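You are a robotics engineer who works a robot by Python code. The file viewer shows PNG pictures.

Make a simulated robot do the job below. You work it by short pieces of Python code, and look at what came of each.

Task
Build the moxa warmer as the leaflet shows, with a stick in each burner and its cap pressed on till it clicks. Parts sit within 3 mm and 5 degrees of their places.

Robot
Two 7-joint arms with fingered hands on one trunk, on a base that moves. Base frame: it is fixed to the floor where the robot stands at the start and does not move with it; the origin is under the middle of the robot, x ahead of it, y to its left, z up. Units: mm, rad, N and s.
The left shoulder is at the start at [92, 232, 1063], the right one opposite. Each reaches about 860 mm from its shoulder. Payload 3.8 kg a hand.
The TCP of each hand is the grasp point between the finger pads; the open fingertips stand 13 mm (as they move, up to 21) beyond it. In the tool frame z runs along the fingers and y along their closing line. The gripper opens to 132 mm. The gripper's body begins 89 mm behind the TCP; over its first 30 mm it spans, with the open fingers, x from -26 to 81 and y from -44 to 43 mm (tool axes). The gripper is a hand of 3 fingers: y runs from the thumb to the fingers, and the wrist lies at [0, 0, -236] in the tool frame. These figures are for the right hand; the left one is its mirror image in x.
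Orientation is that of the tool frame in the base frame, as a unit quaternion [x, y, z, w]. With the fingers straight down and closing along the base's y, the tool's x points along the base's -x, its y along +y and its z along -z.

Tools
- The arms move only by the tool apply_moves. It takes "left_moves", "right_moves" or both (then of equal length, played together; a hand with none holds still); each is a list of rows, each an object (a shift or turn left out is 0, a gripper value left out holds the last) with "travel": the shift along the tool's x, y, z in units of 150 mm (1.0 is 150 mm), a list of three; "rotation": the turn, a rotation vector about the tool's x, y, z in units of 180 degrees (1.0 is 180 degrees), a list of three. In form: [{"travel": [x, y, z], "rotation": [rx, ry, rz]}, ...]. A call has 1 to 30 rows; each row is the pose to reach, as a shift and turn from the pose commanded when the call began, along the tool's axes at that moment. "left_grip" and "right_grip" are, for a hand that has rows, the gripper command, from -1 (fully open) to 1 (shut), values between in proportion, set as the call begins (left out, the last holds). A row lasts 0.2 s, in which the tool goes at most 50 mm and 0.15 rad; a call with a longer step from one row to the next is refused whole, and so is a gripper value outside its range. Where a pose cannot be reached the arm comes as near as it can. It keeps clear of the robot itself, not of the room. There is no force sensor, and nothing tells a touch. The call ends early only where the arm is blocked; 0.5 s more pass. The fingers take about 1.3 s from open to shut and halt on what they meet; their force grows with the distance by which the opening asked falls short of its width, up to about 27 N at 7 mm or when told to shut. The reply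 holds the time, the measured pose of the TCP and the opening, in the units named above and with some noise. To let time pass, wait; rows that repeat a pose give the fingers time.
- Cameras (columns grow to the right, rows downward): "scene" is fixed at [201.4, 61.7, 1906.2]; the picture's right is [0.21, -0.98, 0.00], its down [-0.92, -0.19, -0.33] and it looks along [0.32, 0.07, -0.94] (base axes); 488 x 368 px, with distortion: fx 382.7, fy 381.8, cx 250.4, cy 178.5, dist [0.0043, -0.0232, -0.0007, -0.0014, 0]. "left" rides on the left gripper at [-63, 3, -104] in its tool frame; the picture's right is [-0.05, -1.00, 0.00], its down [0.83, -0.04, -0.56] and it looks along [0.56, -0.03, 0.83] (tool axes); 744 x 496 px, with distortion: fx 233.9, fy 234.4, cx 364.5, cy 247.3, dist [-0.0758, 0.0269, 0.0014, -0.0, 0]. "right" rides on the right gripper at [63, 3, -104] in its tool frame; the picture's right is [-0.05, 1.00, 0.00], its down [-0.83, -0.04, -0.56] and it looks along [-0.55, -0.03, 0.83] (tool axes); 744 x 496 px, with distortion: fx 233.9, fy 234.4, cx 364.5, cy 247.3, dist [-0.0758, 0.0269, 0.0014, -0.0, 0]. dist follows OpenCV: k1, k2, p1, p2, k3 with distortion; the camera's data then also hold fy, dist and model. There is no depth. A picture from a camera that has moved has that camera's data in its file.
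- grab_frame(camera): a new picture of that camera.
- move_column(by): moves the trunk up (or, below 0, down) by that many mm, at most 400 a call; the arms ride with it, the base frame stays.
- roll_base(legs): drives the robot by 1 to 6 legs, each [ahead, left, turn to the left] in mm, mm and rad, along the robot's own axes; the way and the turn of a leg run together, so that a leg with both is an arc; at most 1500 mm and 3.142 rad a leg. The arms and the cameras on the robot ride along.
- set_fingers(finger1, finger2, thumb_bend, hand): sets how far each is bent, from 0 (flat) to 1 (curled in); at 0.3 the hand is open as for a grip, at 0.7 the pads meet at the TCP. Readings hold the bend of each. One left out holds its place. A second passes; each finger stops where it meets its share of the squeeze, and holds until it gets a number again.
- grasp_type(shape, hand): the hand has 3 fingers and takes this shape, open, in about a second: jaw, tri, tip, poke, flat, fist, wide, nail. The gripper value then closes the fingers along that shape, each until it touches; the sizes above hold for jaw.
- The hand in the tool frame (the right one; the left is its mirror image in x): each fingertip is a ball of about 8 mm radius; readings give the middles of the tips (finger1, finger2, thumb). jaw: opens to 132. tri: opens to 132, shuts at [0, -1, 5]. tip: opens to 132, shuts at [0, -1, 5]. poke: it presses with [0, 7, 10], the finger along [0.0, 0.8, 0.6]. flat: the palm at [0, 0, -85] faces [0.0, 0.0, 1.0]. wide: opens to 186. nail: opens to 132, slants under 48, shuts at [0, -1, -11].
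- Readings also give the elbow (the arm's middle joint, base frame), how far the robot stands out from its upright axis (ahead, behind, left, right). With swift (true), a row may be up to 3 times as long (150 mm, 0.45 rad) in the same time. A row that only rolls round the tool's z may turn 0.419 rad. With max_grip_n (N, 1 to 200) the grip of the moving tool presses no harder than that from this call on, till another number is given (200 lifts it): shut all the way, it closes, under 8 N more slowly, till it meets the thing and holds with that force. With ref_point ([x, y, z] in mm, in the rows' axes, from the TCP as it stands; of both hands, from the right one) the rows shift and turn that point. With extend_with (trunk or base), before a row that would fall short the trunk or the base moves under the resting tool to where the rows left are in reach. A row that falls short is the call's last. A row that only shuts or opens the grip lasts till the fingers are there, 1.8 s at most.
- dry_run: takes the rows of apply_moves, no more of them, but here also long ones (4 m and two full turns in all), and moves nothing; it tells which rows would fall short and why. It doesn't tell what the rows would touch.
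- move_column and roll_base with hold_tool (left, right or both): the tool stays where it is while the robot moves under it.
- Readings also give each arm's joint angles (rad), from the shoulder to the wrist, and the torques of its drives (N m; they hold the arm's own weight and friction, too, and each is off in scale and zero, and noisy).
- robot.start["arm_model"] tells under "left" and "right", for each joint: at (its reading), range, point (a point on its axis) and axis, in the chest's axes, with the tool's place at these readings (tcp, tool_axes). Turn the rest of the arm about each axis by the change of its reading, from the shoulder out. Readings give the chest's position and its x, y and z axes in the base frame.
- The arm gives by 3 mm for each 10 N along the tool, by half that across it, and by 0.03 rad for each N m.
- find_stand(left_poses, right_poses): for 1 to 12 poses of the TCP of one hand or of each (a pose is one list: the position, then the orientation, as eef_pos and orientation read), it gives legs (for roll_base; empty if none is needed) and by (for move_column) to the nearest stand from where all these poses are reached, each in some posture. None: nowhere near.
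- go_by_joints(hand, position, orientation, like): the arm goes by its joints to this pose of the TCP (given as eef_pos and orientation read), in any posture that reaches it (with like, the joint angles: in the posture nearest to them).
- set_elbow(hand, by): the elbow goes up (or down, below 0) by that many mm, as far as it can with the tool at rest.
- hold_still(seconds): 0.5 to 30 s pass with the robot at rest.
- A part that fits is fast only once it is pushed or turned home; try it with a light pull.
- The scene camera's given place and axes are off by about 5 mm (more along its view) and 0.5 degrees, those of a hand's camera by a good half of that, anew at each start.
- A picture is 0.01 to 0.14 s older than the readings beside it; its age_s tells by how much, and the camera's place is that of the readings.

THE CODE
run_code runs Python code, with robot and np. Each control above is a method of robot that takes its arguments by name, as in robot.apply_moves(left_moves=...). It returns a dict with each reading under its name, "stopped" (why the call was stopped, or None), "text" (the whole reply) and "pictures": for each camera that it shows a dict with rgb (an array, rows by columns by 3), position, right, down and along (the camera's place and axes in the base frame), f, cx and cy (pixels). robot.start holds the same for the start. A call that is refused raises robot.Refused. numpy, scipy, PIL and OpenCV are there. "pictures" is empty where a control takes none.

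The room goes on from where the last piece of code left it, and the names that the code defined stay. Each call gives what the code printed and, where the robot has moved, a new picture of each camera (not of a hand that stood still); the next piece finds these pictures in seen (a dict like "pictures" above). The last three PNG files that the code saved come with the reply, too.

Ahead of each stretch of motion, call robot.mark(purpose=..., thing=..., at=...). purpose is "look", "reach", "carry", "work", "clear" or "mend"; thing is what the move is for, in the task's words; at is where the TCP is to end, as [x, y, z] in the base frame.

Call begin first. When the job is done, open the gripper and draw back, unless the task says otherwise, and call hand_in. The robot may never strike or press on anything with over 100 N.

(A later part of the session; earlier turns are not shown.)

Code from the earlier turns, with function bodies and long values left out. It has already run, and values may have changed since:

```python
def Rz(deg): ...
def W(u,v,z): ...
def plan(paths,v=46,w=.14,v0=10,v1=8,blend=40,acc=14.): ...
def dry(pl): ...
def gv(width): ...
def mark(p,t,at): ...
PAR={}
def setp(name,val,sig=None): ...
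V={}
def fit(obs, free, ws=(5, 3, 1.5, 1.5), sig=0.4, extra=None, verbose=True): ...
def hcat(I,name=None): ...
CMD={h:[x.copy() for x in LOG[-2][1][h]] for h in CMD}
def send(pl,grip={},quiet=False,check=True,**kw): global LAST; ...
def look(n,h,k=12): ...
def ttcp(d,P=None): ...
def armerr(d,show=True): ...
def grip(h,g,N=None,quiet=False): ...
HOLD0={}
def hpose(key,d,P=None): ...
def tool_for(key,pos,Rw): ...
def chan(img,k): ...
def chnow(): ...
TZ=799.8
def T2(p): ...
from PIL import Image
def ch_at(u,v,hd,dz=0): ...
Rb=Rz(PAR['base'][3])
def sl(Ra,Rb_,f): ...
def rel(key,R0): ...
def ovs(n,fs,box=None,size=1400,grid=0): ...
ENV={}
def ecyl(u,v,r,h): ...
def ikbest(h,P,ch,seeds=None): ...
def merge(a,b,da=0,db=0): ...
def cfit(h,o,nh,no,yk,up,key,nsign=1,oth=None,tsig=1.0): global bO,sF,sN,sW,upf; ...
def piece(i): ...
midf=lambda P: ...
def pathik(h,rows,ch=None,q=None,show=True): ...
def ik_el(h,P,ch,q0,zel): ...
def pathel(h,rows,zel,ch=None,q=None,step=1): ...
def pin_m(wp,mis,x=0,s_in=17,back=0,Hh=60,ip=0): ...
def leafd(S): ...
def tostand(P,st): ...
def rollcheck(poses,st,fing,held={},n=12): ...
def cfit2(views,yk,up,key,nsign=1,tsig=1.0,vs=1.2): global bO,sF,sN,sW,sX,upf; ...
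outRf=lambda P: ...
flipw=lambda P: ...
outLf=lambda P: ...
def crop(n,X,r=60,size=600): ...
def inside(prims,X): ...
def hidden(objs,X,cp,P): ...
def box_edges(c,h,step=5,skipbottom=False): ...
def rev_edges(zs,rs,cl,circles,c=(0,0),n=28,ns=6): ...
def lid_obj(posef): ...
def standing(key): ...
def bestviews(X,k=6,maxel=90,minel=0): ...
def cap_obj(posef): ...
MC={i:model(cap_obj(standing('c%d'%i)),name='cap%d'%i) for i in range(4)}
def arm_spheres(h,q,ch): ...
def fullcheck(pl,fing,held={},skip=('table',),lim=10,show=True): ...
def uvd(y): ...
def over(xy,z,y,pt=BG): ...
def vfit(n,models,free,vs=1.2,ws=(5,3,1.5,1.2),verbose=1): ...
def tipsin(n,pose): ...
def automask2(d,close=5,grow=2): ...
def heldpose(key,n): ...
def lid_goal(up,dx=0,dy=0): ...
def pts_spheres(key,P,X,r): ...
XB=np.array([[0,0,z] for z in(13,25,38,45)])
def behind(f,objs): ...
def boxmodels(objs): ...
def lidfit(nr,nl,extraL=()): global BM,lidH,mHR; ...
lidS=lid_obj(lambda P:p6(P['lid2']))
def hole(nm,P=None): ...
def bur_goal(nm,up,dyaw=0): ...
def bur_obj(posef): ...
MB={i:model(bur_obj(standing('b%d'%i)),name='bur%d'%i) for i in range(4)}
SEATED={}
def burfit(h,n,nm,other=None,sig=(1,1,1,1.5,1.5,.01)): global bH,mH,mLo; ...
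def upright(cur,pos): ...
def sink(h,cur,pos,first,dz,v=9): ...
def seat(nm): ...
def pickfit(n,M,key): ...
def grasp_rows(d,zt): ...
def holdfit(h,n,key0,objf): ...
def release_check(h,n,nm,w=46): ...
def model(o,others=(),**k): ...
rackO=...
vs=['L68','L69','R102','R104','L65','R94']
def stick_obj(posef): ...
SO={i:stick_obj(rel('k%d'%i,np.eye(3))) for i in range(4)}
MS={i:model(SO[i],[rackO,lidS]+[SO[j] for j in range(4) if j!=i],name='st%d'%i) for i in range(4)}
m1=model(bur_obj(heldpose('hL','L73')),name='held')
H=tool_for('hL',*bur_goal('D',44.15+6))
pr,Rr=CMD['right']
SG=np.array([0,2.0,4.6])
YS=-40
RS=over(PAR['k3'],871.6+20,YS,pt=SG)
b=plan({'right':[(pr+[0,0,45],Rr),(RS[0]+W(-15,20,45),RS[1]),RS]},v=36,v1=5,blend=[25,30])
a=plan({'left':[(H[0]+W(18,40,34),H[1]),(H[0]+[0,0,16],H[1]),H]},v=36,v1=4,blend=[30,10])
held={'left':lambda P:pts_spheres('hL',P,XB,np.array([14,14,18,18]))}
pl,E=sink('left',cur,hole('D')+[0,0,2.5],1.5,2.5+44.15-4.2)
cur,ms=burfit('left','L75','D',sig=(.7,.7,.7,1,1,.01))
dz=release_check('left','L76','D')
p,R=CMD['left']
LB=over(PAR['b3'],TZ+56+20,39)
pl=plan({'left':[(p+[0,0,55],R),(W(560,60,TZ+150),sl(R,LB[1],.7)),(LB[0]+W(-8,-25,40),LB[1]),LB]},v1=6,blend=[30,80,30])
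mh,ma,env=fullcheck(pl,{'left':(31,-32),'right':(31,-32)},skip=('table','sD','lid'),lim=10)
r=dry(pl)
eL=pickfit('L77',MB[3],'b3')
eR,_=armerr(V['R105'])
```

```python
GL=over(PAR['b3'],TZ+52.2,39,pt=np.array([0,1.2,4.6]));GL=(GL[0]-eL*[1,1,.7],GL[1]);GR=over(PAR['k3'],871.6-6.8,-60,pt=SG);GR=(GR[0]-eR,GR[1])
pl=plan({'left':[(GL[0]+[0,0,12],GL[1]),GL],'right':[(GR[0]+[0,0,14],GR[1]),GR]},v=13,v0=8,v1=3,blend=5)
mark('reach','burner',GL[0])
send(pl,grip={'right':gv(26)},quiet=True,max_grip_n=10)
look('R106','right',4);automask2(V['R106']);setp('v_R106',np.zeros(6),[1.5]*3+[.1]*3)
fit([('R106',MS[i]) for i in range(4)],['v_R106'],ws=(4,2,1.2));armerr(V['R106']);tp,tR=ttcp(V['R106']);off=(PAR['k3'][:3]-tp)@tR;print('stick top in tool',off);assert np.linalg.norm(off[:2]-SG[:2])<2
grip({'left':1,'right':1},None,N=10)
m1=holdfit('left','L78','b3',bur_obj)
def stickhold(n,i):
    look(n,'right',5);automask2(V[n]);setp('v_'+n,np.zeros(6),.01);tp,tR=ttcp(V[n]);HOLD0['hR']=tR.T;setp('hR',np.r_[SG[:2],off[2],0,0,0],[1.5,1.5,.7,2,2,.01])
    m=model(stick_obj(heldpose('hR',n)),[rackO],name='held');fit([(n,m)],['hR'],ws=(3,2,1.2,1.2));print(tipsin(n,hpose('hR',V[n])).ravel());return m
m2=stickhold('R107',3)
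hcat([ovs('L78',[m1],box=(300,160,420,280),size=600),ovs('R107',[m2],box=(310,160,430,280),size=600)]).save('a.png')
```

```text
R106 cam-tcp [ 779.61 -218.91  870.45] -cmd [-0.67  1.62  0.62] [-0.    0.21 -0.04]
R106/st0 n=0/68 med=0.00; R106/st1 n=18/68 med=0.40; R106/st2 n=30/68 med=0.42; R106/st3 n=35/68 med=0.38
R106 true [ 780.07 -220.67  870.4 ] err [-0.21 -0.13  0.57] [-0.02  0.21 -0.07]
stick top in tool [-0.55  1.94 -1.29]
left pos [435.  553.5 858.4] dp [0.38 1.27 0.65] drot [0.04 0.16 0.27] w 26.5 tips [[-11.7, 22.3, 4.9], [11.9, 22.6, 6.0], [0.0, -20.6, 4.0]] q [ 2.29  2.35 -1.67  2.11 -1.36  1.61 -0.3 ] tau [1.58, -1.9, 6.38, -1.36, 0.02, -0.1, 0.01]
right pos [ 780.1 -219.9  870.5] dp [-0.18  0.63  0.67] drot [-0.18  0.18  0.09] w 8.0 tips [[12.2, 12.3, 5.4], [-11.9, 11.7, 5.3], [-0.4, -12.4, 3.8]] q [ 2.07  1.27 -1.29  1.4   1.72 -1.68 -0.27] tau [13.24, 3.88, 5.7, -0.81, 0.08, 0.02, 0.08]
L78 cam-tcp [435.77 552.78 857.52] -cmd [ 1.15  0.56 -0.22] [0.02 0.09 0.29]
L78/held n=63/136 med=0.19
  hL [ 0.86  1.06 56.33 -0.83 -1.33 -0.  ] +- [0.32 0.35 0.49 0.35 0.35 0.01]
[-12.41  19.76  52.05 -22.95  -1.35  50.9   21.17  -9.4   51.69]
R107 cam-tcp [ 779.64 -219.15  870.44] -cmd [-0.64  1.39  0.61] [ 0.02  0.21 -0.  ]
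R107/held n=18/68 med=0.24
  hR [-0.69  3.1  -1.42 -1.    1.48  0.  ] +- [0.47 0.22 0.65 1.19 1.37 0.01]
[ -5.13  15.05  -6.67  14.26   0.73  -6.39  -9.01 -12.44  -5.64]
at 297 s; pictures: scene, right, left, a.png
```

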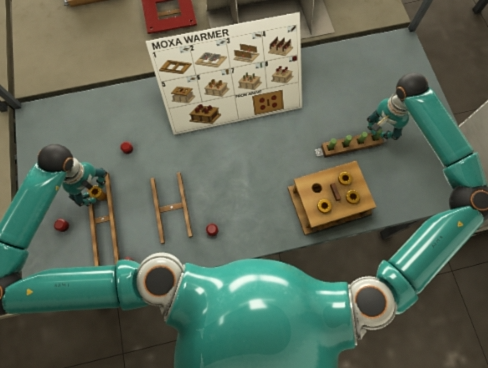

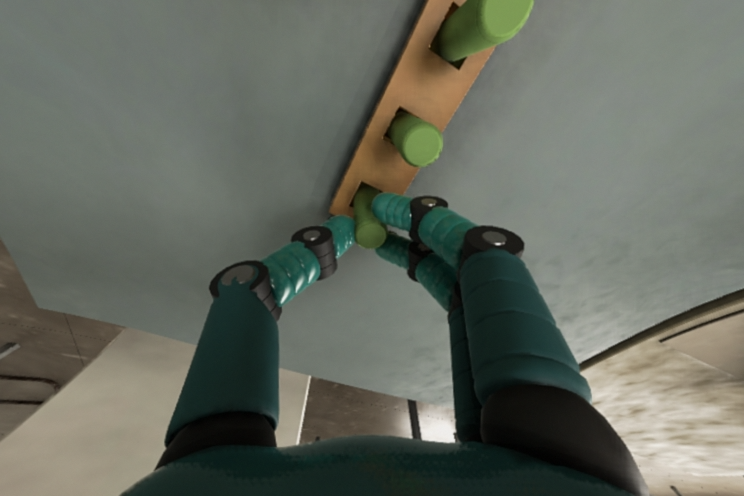

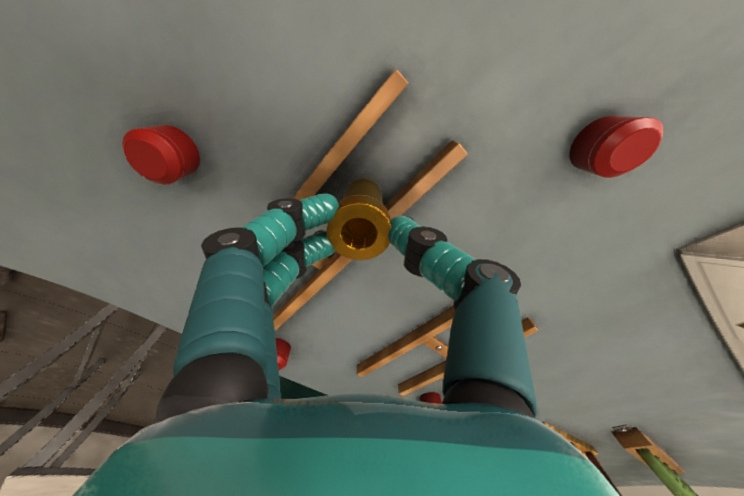

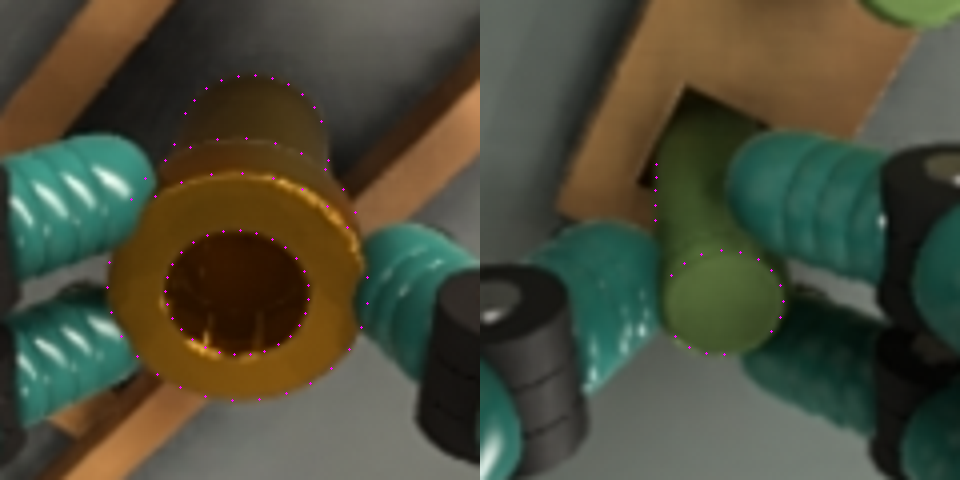

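```python
ENV.pop('bur3');ENV.pop('st3')
H=tool_for('hL',*bur_goal('A',44.15+6));p,R=CMD['left'];pr,Rr=CMD['right']
RW=(W(585,-520,TZ+160),Rr)
a=plan({'left':[(p+[0,0,70],R),(H[0]+W(25,60,30),H[1]),(H[0]+[0,0,14],H[1]),H]},v1=4,blend=[35,40,10]);b=plan({'right':[(pr+[0,0,62],Rr),RW]},v=12,v0=5,blend=22)
print(len(a['left']),len(b['right']));pl=merge(a,b,0,0)
XS=np.array([[0,0,z] for z in(-9,-27,-45,-63)])
held={'left':lambda P:pts_spheres('hL',P,XB,np.array([14,14,18,18])),'right':lambda P:pts_spheres('hR',P,XS,9)}
mh,ma,env=fullcheck(pl,{'left':(22,-22),'right':(12,-12)},held,lim=12);r=dry(pl);assert 'every row' in r['text'] and mh>30 and ma>30
mark('carry','burner',H[0])
send(pl,quiet=True)
cur,ms=burfit('left','L79','A',sig=(.8,.8,.8,1,1,.01))
look('R108','right',6)
mS=model(stick_obj(heldpose('hR','R108')),name='held')
hcat([ovs('L79',ms+[mS],box=(250,60,700,400),size=1000),ovs('R108',[mS],box=(310,140,430,280),size=600)]).save('a.png')
```

```text
18 9
18 rows; hands 113.8 16 arms 130.8 17 margins {'left': 0.21, 'right': 0.33} elbow z {'left': 1094, 'right': 1091} {'lheld:r1b': (8.7, 0), 'rheld:block': (-18.8, 0), 'lheld:lid': (5.0, 17)}
18 rows: every row is in reach
left fingertips at the last pose, as now bent (base frame): [[551.0, -40.0, 940.0], [540.0, -61.0, 939.0], [584.0, -70.0, 940.0]]
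right fingertips at the last pose, as now bent (base frame): [[747.0, -208.0, 955.0], [767.0, -221.0, 955.0], [742.0, -235.0, 956.0]]
L79 cam-tcp [567.72 -58.85 944.56] -cmd [1.88 1.7  0.53] [-0.16 -0.16 -0.11]
L79/held n=62/136 med=0.17; L79/lid n=49/288 med=0.32; L79/seat n=10/136 med=0.37; L79/seat n=5/136 med=0.47; L79/seat n=64/136 med=0.15
  hL [ 0.29  0.95 56.24  0.   -0.95  0.  ] +- [0.34 0.33 0.45 0.3  0.37 0.01]
foot-hole [1.15 0.35 6.19] axis at lid top [1.17 0.43 0.  ] tilt [-0.12 -0.7 ] head over lid 50.34313805910085
L79 true [566.19 -59.98 944.15] err [0.35 0.56 0.11] [-0.17 -0.14 -0.14]
tips [ -0.29  22.63  57.55 -19.22   9.56  57.92  15.57 -19.41  57.73]
R108 cam-tcp [ 749.82 -224.59  960.64] -cmd [-0.13 -0.55  0.84] [-0.05  0.26 -0.03]
at 301 s; pictures: scene, right, left, a.png
```

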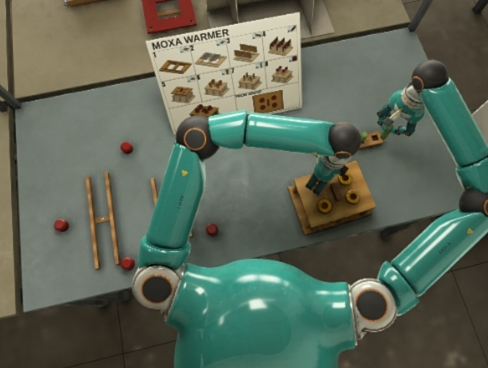

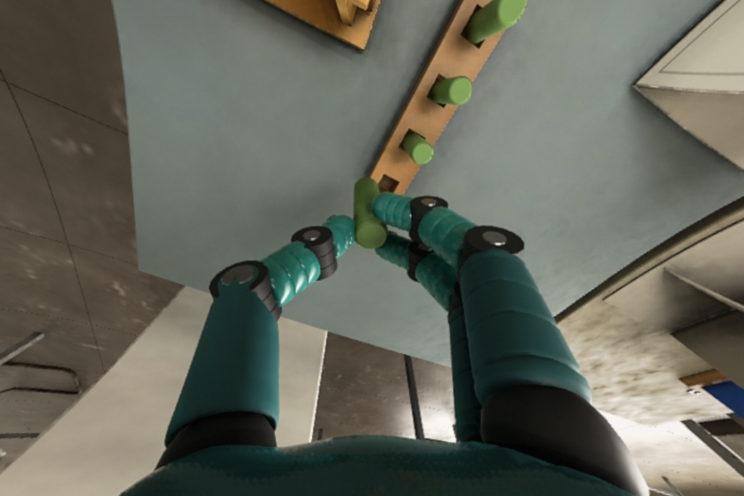

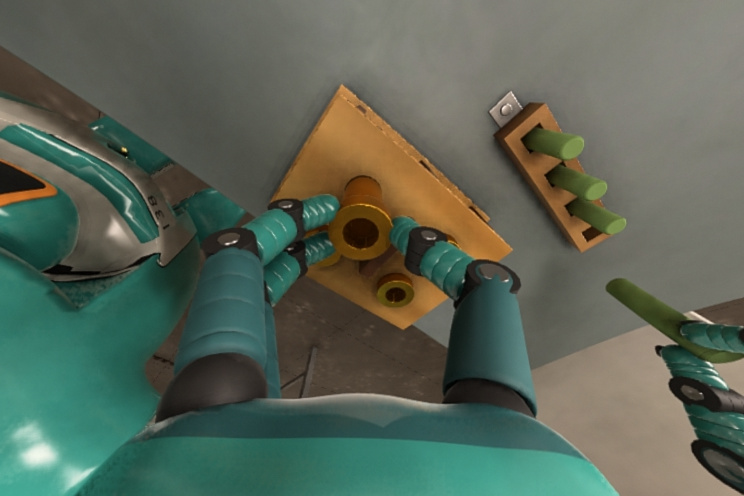

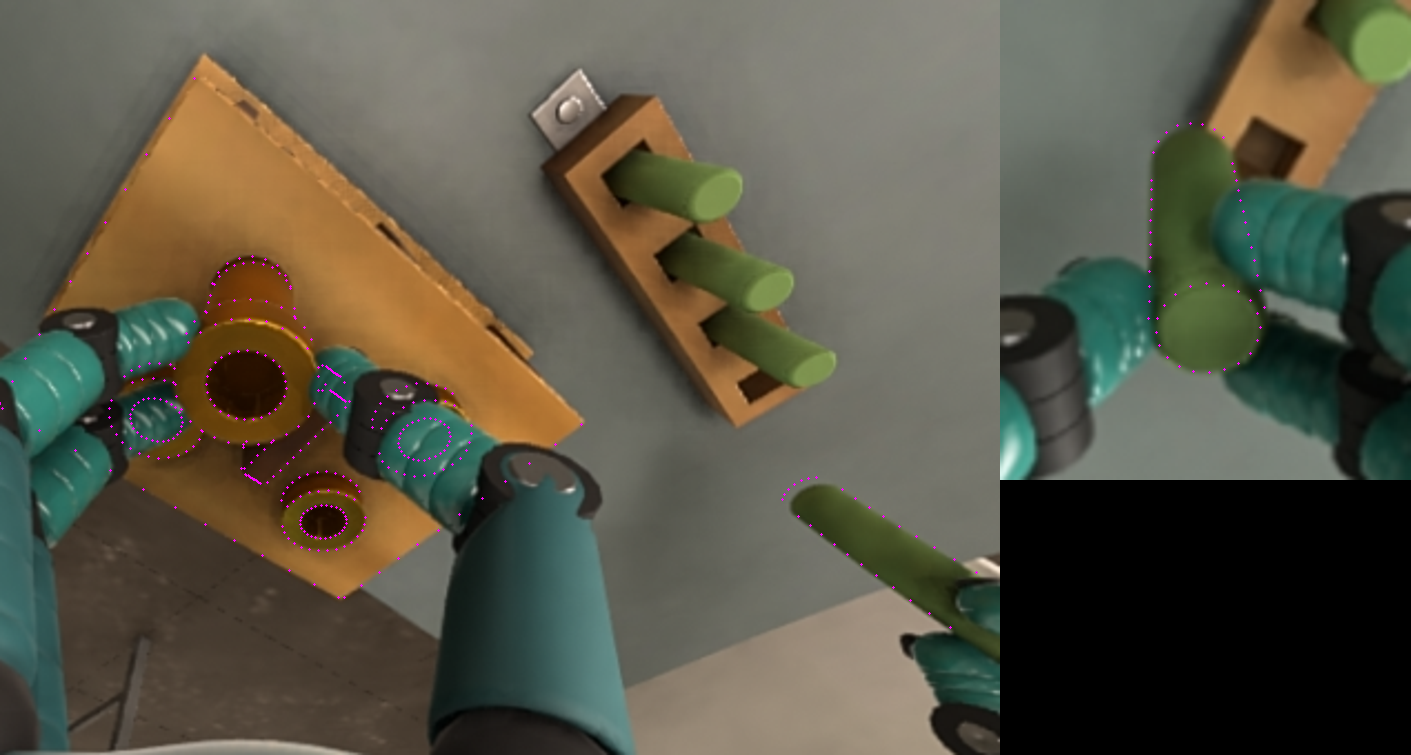

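```python
setp('sd',[8.8,68,7.7,1.2],[.3,4,.3,.05]);setp('hR',PAR['hR'],[1,1,.7,2,2,.01]);automask2(V['R108']);setp('v_R108',np.zeros(6),[1.2]*3+[.1]*3);setp('v_L79',PAR['v_L79'],[.4]*3+[.08]*3)
MS={i:model(SO[i],[rackO,lidS]+[SO[j] for j in range(3) if j!=i],name='st%d'%i) for i in range(3)}
fit([('R108',mS),('L79',mS)]+[(n,MS[i]) for n in('R108','L79') for i in range(3)],['hR','sd','v_R108','v_L79'],ws=(4,2,1.2,1.2))
hcat([ovs('L79',[mS],box=(590,260,720,370),size=700),ovs('R108',[mS],box=(330,160,410,260),size=700)]).save('a.png')
pl,E=sink('left',cur,hole('A')+[0,0,2.5],1.5,2.5+44.15-3.4)
mark('carry','burner',E[0])
send(pl,quiet=True)
cur,ms=burfit('left','L80','A',sig=(.7,.7,.7,1,1,.01))
assert cur[0][2]+44.15-hole('A')[2]<7.5
dz=release_check('left','L81','A');assert abs(dz)<1.5
```

```text
R108/held n=32/68 med=0.13; L79/held n=35/68 med=0.11; R108/st0 n=19/68 med=0.48; R108/st1 n=32/68 med=0.43; R108/st2 n=30/68 med=0.25; L79/st0 n=33/68 med=0.27; L79/st1 n=34/68 med=0.22; L79/st2 n=33/68 med=0.42
  hR [-0.57  3.19 -1.84 -1.08  1.5   0.  ] +- [0.36 0.17 0.46 0.31 0.35 0.01]
  sd [ 8.87 68.47  7.7   1.2 ] +- [0.07 0.46 0.07 0.05]
shift [-1.07 -0.21 -3.67]
L80 cam-tcp [564.51 -59.98 895.93] -cmd [-0.27  0.77 -1.18] [ 0.2  -0.   -0.17]
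L80/held n=54/136 med=0.12; L80/lid n=78/288 med=0.38; L80/seat n=41/136 med=0.17; L80/seat n=17/136 med=0.25; L80/seat n=64/136 med=0.21
  hL [ 0.36  0.98 56.17 -0.04 -0.87  0.  ] +- [0.51 0.52 0.41 0.49 0.54 0.01]
foot-hole [ -0.67   0.76 -41.1 ] axis at lid top [-0.6   0.53  0.  ] tilt [ 0.1  -0.32] head over lid 3.0509947579794243
L80 true [564.38 -60.07 896.79] err [-0.39  0.68 -0.32] [ 0.11  0.02 -0.22]
tips [ -1.9   23.4   10.04 -20.84  10.36  10.55  13.91 -18.66  10.47]
L81 cam-tcp [564.51 -59.87 896.32] -cmd [-0.26  0.89 -0.79] [ 0.2  -0.01 -0.18]
L81/obj n=62/136 med=0.11; L81/obj n=83/288 med=0.41
  sA [562.74 -59.82 837.9   -0.32  -0.21   0.  ] +- [0.35 0.38 0.48 0.35 0.36 0.01]
head over lid 0.2935844997645063
at 304 s; pictures: scene, left, a.png
```

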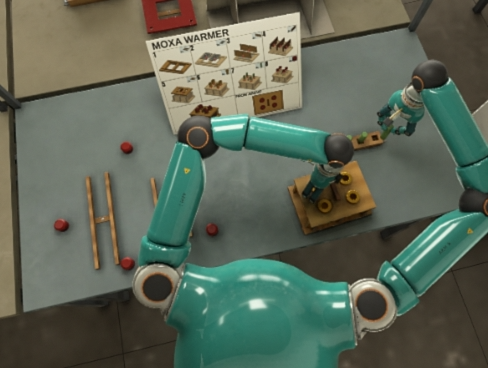

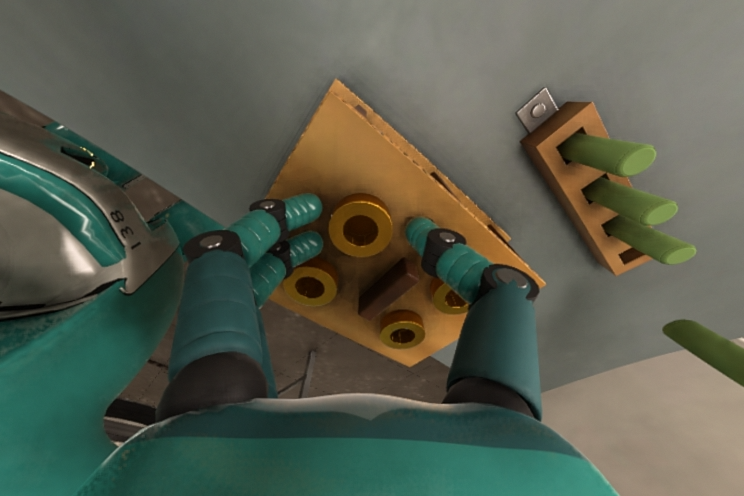

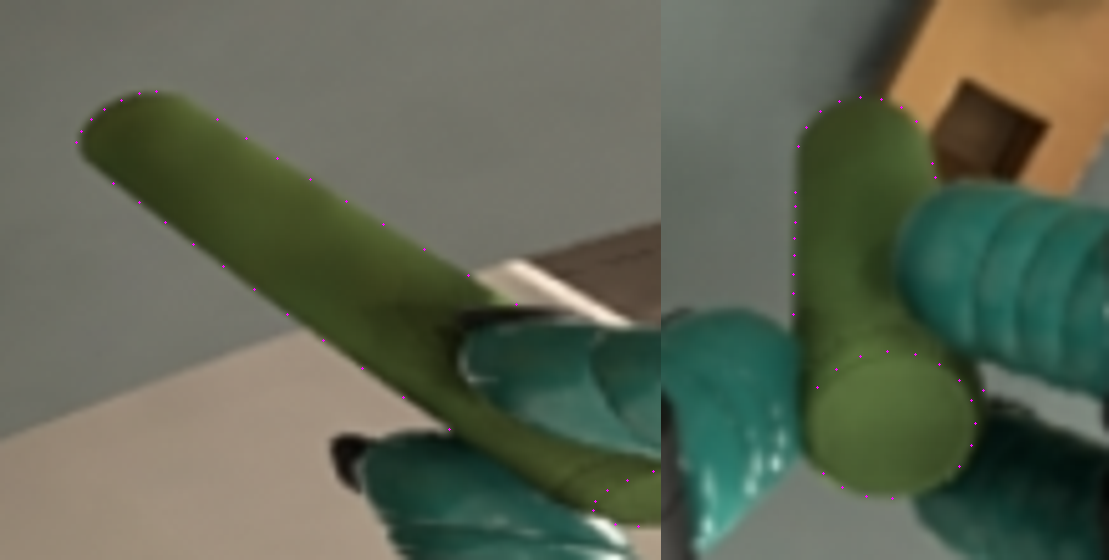

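```python
for i in range(4):
    for h in('left','right'):
        o=[]
        for y in(-51,0,39,59,100):
            q,e,m,el=ikbest(h,over(PAR['c%d'%i],TZ+13,y),chnow());o.append((y,round(float(m),2) if e<.5 else 'X'))
        print(i,h,o)
for st in((150,-200,-20),(80,-160,-20),(60,-120,-20),(150,-220,-10)):
    ch=ch_at(*st);print(st,[(nm,round(float(r[2]),2) if r[1]<.5 else 'X') for nm,P in[('c3',over(PAR['c3'],TZ+13,59)),('c3b',over(PAR['c3'],TZ+13,100)),('D',over(hole('D'),TZ+108,59)),('B',over(hole('B'),TZ+108,59)),('A',over(hole('A'),TZ+108,39))] for r in[ikbest('left',P,ch)]])
print([(nm,y,round(float(ikbest('right',over(hole(nm),TZ+104,y),chnow())[2]),2)) for nm in'ABCD' for y in(-60,-40)])
```

```text
0 left [(-51, 'X'), (0, 'X'), (39, 'X'), (59, 'X'), (100, 'X')]
0 right [(-51, 0.56), (0, 0.56), (39, 0.56), (59, 0.56), (100, 0.56)]
1 left [(-51, 0.58), (0, 0.58), (39, 0.58), (59, 0.58), (100, 0.58)]
1 right [(-51, 'X'), (0, 'X'), (39, 'X'), (59, 'X'), (100, 'X')]
2 left [(-51, 'X'), (0, 'X'), (39, 'X'), (59, 'X'), (100, 'X')]
2 right [(-51, 'X'), (0, 'X'), (39, 'X'), (59, 'X'), (100, 'X')]
3 left [(-51, 'X'), (0, 'X'), (39, 'X'), (59, 'X'), (100, 'X')]
3 right [(-51, 'X'), (0, 'X'), (39, 'X'), (59, 'X'), (100, 'X')]
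(150, -200, -20) [('c3', 'X'), ('c3b', 0.17), ('D', 0.48), ('B', 0.27), ('A', 0.35)]
(80, -160, -20) [('c3', 'X'), ('c3b', 0.16), ('D', 0.47), ('B', 0.48), ('A', 0.48)]
(60, -120, -20) [('c3', 'X'), ('c3b', 0.04), ('D', 0.46), ('B', 0.48), ('A', 0.47)]
(150, -220, -10) [('c3', 'X'), ('c3b', 0.21), ('D', 0.47), ('B', 0.35), ('A', 0.44)]
[('A', -60, 0.35), ('A', -40, 0.35), ('B', -60, 0.15), ('B', -40, 0.15), ('C', -60, 0.4), ('C', -40, 0.4), ('D', -60, 0.22), ('D', -40, 0.21)]
at 304 s; pictures: none, as the robot has not moved
```

```python
res=[]
T_=[('c2',over(PAR['c2'],TZ+13,59)),('c3',over(PAR['c3'],TZ+13,59)),('B',over(hole('B'),TZ+108,59)),('A',over(hole('A'),TZ+108,39)),('D',over(hole('D'),TZ+108,59))]
seeds=[[2.3,2.0,-1.67,2.0,-1.36,1.6,-.3],[2.6,.45,-1.5,1.6,-1,1.55,1.4]]
for u in(150,90,30):
  for v in(-220,-150,-80):
    for hd in(-15,-5,5,15):
        ch=ch_at(u,v,hd);m=[r[2] if r[1]<.5 else -1 for nm,P in T_ for r in[ikbest('left',P,ch,seeds)]];res.append((round(min(m[:4]),2),u,v,hd,np.round(m,2)))
for x in sorted(res,key=lambda t:-t[0])[:12]:print(x)
```

```text
(np.float64(0.44), 90, -220, 15, array([0.51, 0.46, 0.45, 0.44, 0.4 ]))
(np.float64(0.4), 30, -220, 5, array([0.4 , 0.54, 0.46, 0.46, 0.43]))
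(np.float64(0.38), 30, -150, 5, array([0.53, 0.38, 0.44, 0.43, 0.37]))
(np.float64(0.38), 30, -150, 15, array([0.5 , 0.51, 0.4 , 0.38, 0.07]))
(np.float64(0.36), 90, -220, 5, array([0.54, 0.36, 0.47, 0.46, 0.43]))
(np.float64(0.3), 90, -150, 15, array([0.54, 0.3 , 0.41, 0.4 , 0.2 ]))
(np.float64(0.29), 150, -220, 15, array([0.54, 0.29, 0.45, 0.45, 0.4 ]))
(np.float64(0.28), 30, -150, -5, array([0.57, 0.28, 0.46, 0.46, 0.42]))
(np.float64(0.27), 30, -220, -5, array([0.52, 0.27, 0.48, 0.47, 0.46]))
(np.float64(0.26), 30, -80, 5, array([ 0.55,  0.26,  0.39,  0.37, -1.  ]))
(np.float64(0.19), 90, -150, 5, array([0.56, 0.19, 0.44, 0.44, 0.39]))
(np.float64(0.19), 90, -80, 15, array([ 0.56,  0.19,  0.25,  0.21, -1.  ]))
at 304 s; pictures: none, as the robot has not moved
```

```python
def btop(nm): 
    return np.r_[PAR['s'+nm][:2]*.6+hole(nm)[:2]*.4,hole(nm)[2]+PAR['burd'][3]-PAR['burd'][2]]
def stick_goal(nm,up,dyaw=0): return btop(nm)+[0,0,up+PAR['sd'][1]],Rz(dyaw)
H=tool_for('hR',*stick_goal('B',5,15));p,R=CMD['left'];pr,Rr=CMD['right']
LB=over(PAR['c1'],TZ+26+22,59)
a=plan({'left':[(p+[0,0,50],R),(W(640,0,TZ+135),sl(R,LB[1],.7)),(LB[0]+W(-12,-22,45),LB[1]),LB]},v1=6,blend=[30,70,30])
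b=plan({'right':[(H[0]+W(25,-35,22),H[1]),(H[0]+[0,0,10],H[1]),H]},v=32,v1=4,blend=[25,7]);print(len(a['left']),len(b['right']))
pl=merge(a,b,0,4);held={'right':lambda P:pts_spheres('hR',P,XS*[1,1,.945],9)}
mh,ma,env=fullcheck(pl,{'left':(31,-32),'right':(12,-12)},held,skip=('table','sA'),lim=10);r=dry(pl);assert 'every row' in r['text'] and mh>30 and ma>30 and min([v[0] for k,v in env.items() if 'sB' not in k and 'l:lid' not in k]+[9])>5
mark('carry','stick',H[0])
send(pl,quiet=True)
STK={}
def stickfit(n,nm,other=None,sig=(.6,.6,.4,1,1,.01),ws=(3,2,1.2,1.2)):
    global mS
    look(n,'right',8);automask2(V[n]);setp('v_'+n,np.zeros(6),[1.3]*3+[.12]*3);vs=[n]
    sH=stick_obj(heldpose('hR',n));allo=[sH,lidS]+list(SEATED.values())+list(STK.values());ms=[model(o,[x for x in allo if x is not o],name='m%d'%i) for i,o in enumerate(allo)];mS=ms[0]
    if other:look(other,'left',6);automask2(V[other]);setp('v_'+other,np.zeros(6),[1.3]*3+[.12]*3);vs.append(other)
    setp('hR',PAR['hR'],sig);fit([(k,m) for k in vs for m in ms],['hR']+['v_'+k for k in vs],ws=ws,verbose=0)
    p,R=hpose('hR',V[n]);a=R[:,2];f=p-a*PAR['sd'][1];bt=btop(nm);print('hR',PAR['hR'],'foot-bore',(f-bt)@Rb,'top',(p-bt)@Rb,'tilt',np.degrees(a@Rb)[:2]);armerr(V[n]);print('tips z',tipsin(n,(bt,Rb))[:,2]);return (p,R),ms
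cur,ms=stickfit('R109','B')
ovs('R109',ms,box=(230,60,560,330),size=1100).save('a.png')
look('L82','left',6);eL=pickfit('L82',MC[1],'c1')
```

```text
17 11
17 rows; hands 118.1 0 arms 124.4 0 margins {'left': 0.37, 'right': 0.22} elbow z {'left': 1099, 'right': 1140} {'rheld:sB': (5.0, 14)}
17 rows: every row is in reach
left fingertips at the last pose, as now bent (base frame): [[566.0, 541.0, 847.0], [563.0, 518.0, 847.0], [627.0, 523.0, 848.0]]
right fingertips at the last pose, as now bent (base frame): [[505.0, -74.0, 961.0], [528.0, -83.0, 961.0], [508.0, -102.0, 961.0]]
R109 cam-tcp [511.76 -89.64 965.8 ] -cmd [-0.5   0.23  0.39] [0.17 0.06 0.1 ]
hR [-0.61  3.09 -1.86 -0.17  1.92 -0.  ] foot-bore [-0.41  2.48  5.26] top [-0.2   1.04 73.72] tilt [ 0.18 -1.21]
R109 true [511.57 -88.95 965.65] err [-0.69  0.92  0.23] [0.2  0.09 0.04]
tips z [66.05 66.89 67.58]
L82 cam-tcp [594.94 528.68 851.53] -cmd [-0.57  2.44 -0.87] [-0.2  -0.13 -0.01]
L82/cap1 n=63/108 med=0.32
  c1 [597.48 526.1 ] +- [0.39 0.39]
L82 true [595.4  527.73 852.52] err [-0.12  1.49  0.12] [-0.23 -0.15 -0.01]
at 308 s; pictures: scene, right, left, a.png
```

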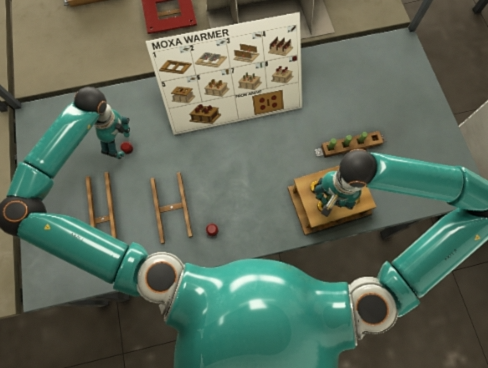

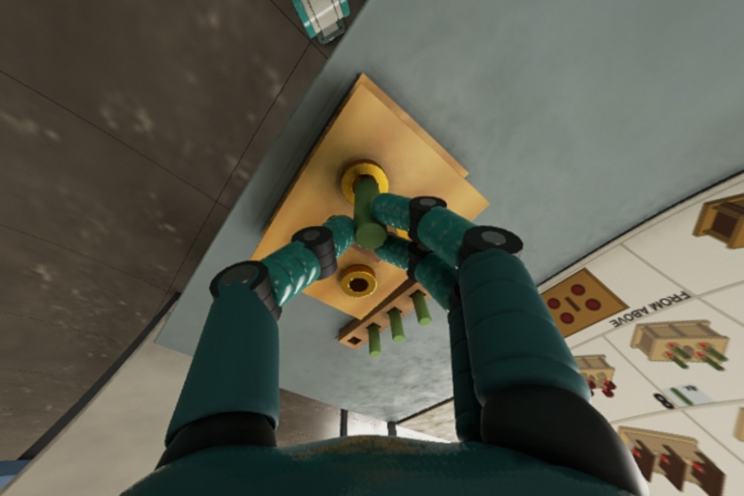

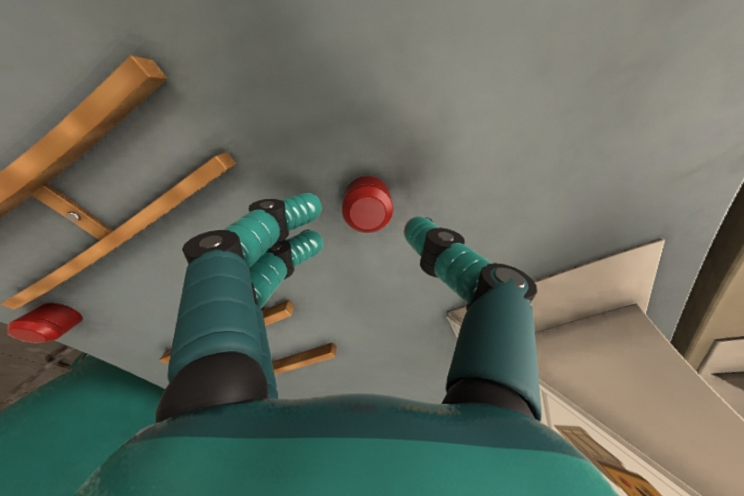

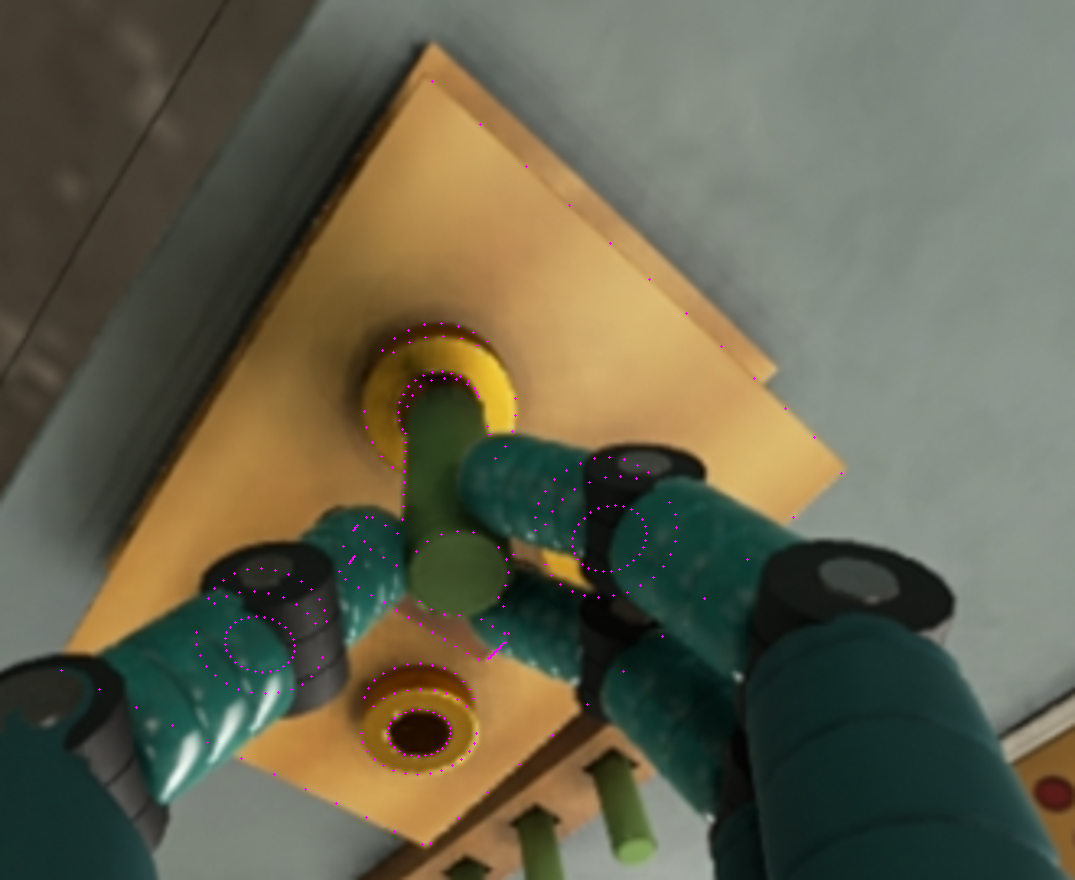

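```python
_chan1=chan
def chan(img,k):
    if k=='gr':
        f=img.astype(np.float32);return np.clip((f[...,1]-f[...,0])/(f[...,1]+f[...,0]+20)*300,-25,60)
    return _chan1(img,k)
def stick_obj(posef,green=True):
    def prims(P):r,L,rt,c=P['sd'];return [('rev',(0,0),[-L,-L+c,-c,0],[rt,r,r,rt])]
    def edges(P,cl):
        r,L,rt,c=P['sd'];cs=rev_edges([-L+c,-c],[r,r],cl,[(rt,0),(r,-L+c)],n=20,ns=14)
        if green:
            for e in cs[1:]:e['ch']='gr';e['pol']=1
        return cs
    return dict(pose=posef,prims=prims,edges=edges,nomask=True)
def stickfit(n,nm,other=None,sig=(.6,.6,.4,1,1,.01),ws=(3,2,1.2,1.2),new=True):
    global mS
    if new:look(n,'right',8)
    automask2(V[n]);setp('v_'+n,np.zeros(6),[1.3]*3+[.12]*3);vs=[n]
    sH=stick_obj(heldpose('hR',n));allo=[sH,lidS]+list(SEATED.values())+list(STK.values());ms=[model(o,[x for x in allo if x is not o],name='m%d'%i) for i,o in enumerate(allo)];mS=ms[0]
    if other:look(other,'left',6);automask2(V[other]);setp('v_'+other,np.zeros(6),[1.3]*3+[.12]*3);vs.append(other)
    setp('hR',PAR['hR'],sig);fit([(k,m) for k in vs for m in ms],['hR']+['v_'+k for k in vs],ws=ws,verbose=0)
    p,R=hpose('hR',V[n]);a=R[:,2];f=p-a*PAR['sd'][1];bt=btop(nm);print('hR',PAR['hR'],'foot-bore',(f-bt)@Rb,'top',(p-bt)@Rb,'tilt',np.degrees(a@Rb)[:2]);armerr(V[n]);print('tips z',tipsin(n,(bt,Rb))[:,2]);return (p,R),ms
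PAR['hR']=np.array([-0.57,3.19,-1.84,-1.08,1.5,0])
cur,ms=stickfit('R109','B',new=False,ws=(2,1.5,1.2))
hcat([ovs('R109',ms,box=(320,140,420,260),size=800),Image.fromarray(((chan(V['R109']['rgb'],'gr')[140:260,320:420]+25)*3).astype(np.uint8)).resize((533,640)).convert('RGB')]).save('a.png')
```

```text
hR [-0.81  3.13 -1.79 -0.79  0.21  0.  ] foot-bore [1.56 1.16 5.19] top [-0.04  0.93 73.65] tilt [-1.34 -0.19]
R109 true [511.56 -88.94 965.64] err [-0.69  0.93  0.23] [0.19 0.09 0.04]
tips z [66.05 66.88 67.57]
at 308 s; pictures: a.png
```

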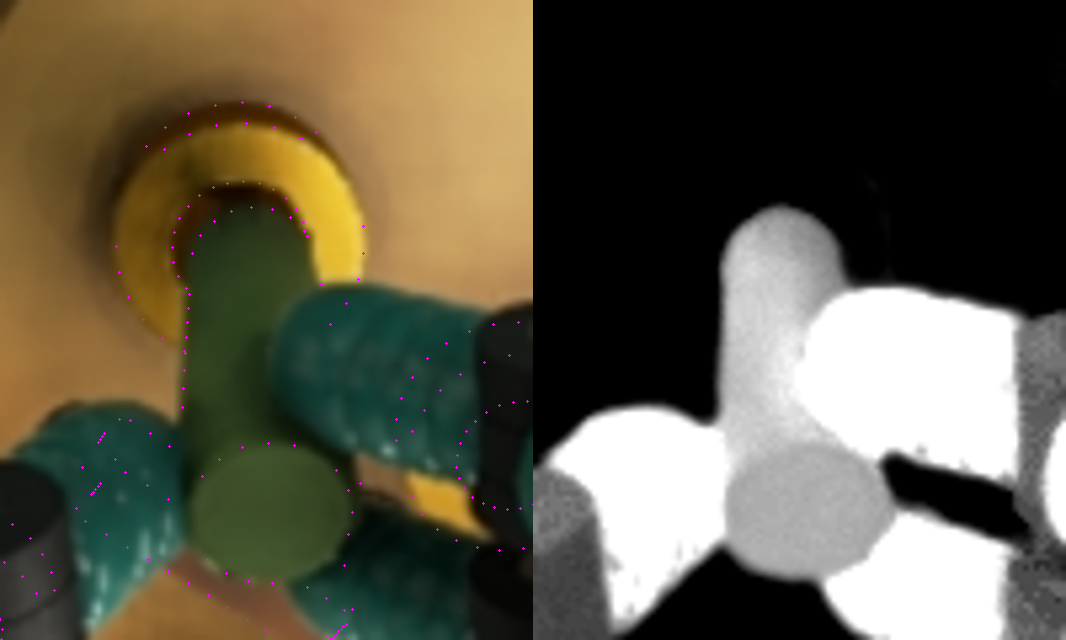

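```python
PAR['hR']=np.array([-0.65,3.17,-1.82,-0.97,1.0,0]);cur=hpose('hR',V['R109'])
L_=PAR['sd'][1]
pl,E=sink('right',cur,btop('B')+[0,0,2.5+L_],1.5,2.5+49.5)
CG=np.array([0,1.4,4.6]);GL=over(PAR['c1'],TZ+14.3,59,pt=CG);GL=(GL[0]-eL,GL[1])
a=plan({'left':[(GL[0]+[0,0,16],GL[1]),GL]},v=10,v0=8,v1=3,blend=5);pl=merge(a,pl)
mark('carry','stick',E[0])
send(pl,quiet=True)
cur,ms=stickfit('R110','B',sig=(.7,.7,1.5,1,1,.01),ws=(3,1.5,1.2))
ovs('R110',ms,box=(280,140,480,300),size=900).save('a.png')
look('L83','left',4);pickfit('L83',MC[1],'c1');tp,tR=ttcp(V['L83']);print((np.r_[PAR['c1'],TZ]-tp)@tR)
```

```text
shift [ 0.61 -0.9  -2.67]
R110 cam-tcp [512.35 -91.04 910.97] -cmd [-0.51 -0.28  0.23] [-0.08  0.2   0.05]
hR [-0.71  3.14 -1.95 -0.76  0.88 -0.  ] foot-bore [ -0.93   0.06 -48.86] top [-0.83  0.01 19.62] tilt [ 0.08 -0.05]
R110 true [511.39 -90.18 911.5 ] err [-1.47  0.58  0.76] [-0.04  0.24 -0.02]
tips z [11.8  12.52 13.6 ]
L83 cam-tcp [598.06 526.05 819.66] -cmd [-0.93  1.59  1.09] [-0.05 -0.18  0.1 ]
L83/cap1 n=56/108 med=0.35
  c1 [597.38 526.16] +- [0.39 0.39]
L83 true [599.46 525.09 819.94] err [0.48 0.63 1.37] [-0.07 -0.2   0.11]
[-0.87  2.26 20.13]
at 310 s; pictures: scene, right, left, a.png
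```

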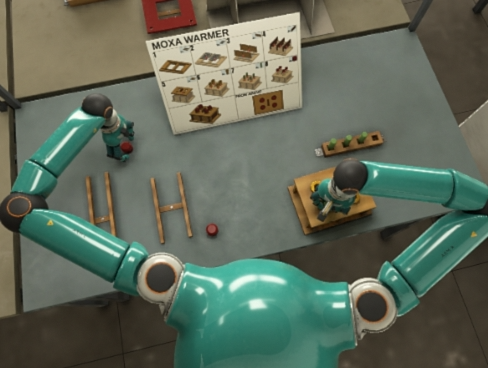

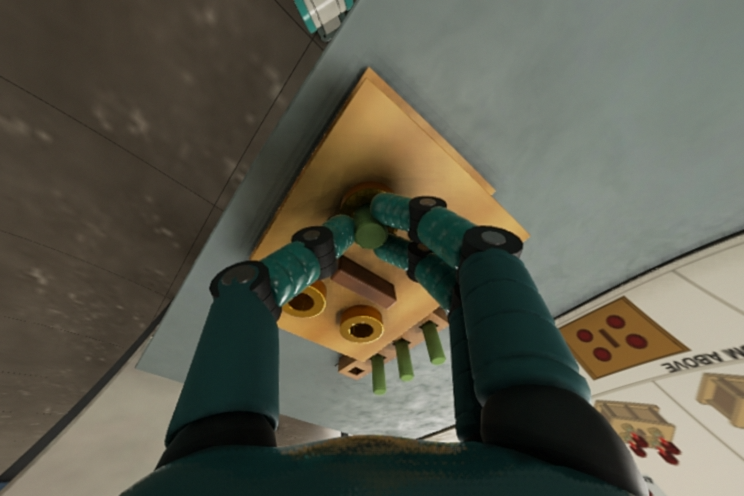

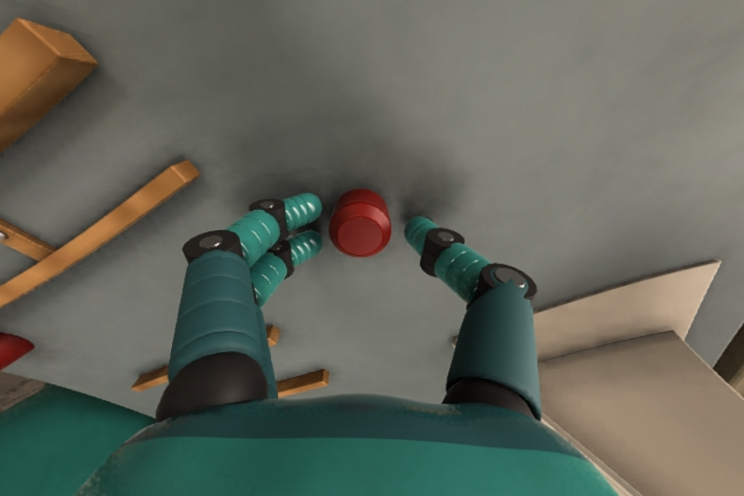

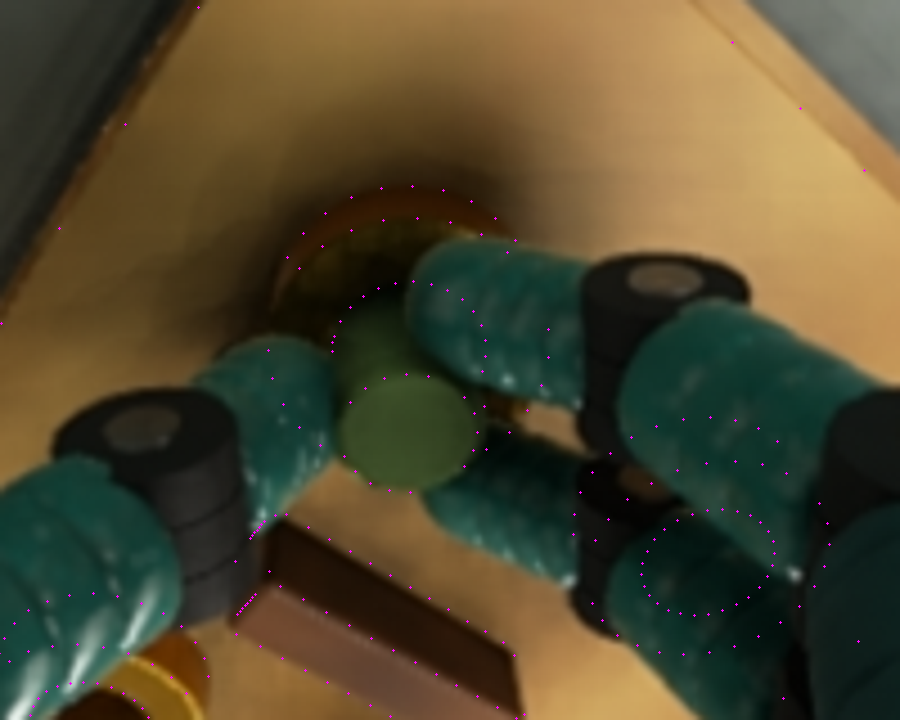

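```python
mark('clear','stick',CMD['right'][0]+[0,0,40])
grip({'left':1,'right':gv(26)},None,N=20)
def stick_seated(n,nm,top=15.5):
    look(n,'right',5);automask2(V[n]);setp('v_'+n,np.zeros(6),[1.3]*3+[.12]*3)
    setp('t'+nm,np.r_[btop(nm)+[0,0,top],0,0,0],[.6,.6,4,.7,.7,.01]);STK[nm]=stick_obj(rel('t'+nm,np.eye(3)),green=False)
    allo=[lidS]+list(SEATED.values())+list(STK.values());ms=[model(o,[x for x in allo if x is not o],name='m%d'%i) for i,o in enumerate(allo)]
    fit([(n,m) for m in ms],['t'+nm,'v_'+n],ws=(4,2,1.2,1.2),verbose=0);o=PAR['t'+nm][:3]-btop(nm);print('stick top over burner',o@Rb,PAR['t'+nm][3:])
    q=T2(btop(nm));ENV['t'+nm]=ecyl(q[0],q[1],9,94+17);return o[2],ms
z,ms=stick_seated('R111','B')
m1=holdfit('left','L84','c1',cap_obj)
hcat([ovs('R111',ms,box=(300,150,440,280),size=800),ovs('L84',[m1],box=(300,160,420,280),size=700)]).save('a.png')
```

```text
left pos [599.3 524.2 819.7] dp [ 0.31 -0.26  1.12] drot [-0.09 -0.24  0.16] w 26.6 tips [[-11.6, 23.2, 4.7], [11.4, 21.8, 4.7], [0.1, -20.7, 3.7]] q [ 2.15  1.81 -1.68  1.73 -1.34  1.41  0.16] tau [8.79, 1.16, 6.6, -1.23, 0.0, 0.01, 0.05]
right pos [513.4 -90.  911.2] dp [0.53 0.77 0.46] drot [-0.01  0.08  0.08] w 25.2 tips [[12.1, 20.5, 4.5], [-10.7, 20.7, 5.0], [0.1, -22.2, 3.9]] q [ 2.26  1.33 -1.15  2.38  2.02 -1.61  0.45] tau [8.93, 1.23, 4.2, -2.49, 0.04, 0.07, 0.07]
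R111 cam-tcp [512.58 -90.99 911.17] -cmd [-0.28 -0.22  0.43] [-0.04  0.17  0.02]
stick top over burner [ 0.18  0.27 14.1 ] [-0.11  0.11 -0.  ]
L84 cam-tcp [599.02 525.61 819.09] -cmd [0.04 1.15 0.51] [-0.07 -0.15  0.04]
L84/held n=47/108 med=0.24
  hL [-1.39  3.05 19.21  0.2  -1.11 -0.  ] +- [0.33 0.29 0.58 0.64 0.75 0.01]
[-18.73  12.31  14.77 -19.73 -10.71  14.9   23.73  -3.88  15.13]
at 311 s; pictures: scene, right, left, a.png
```

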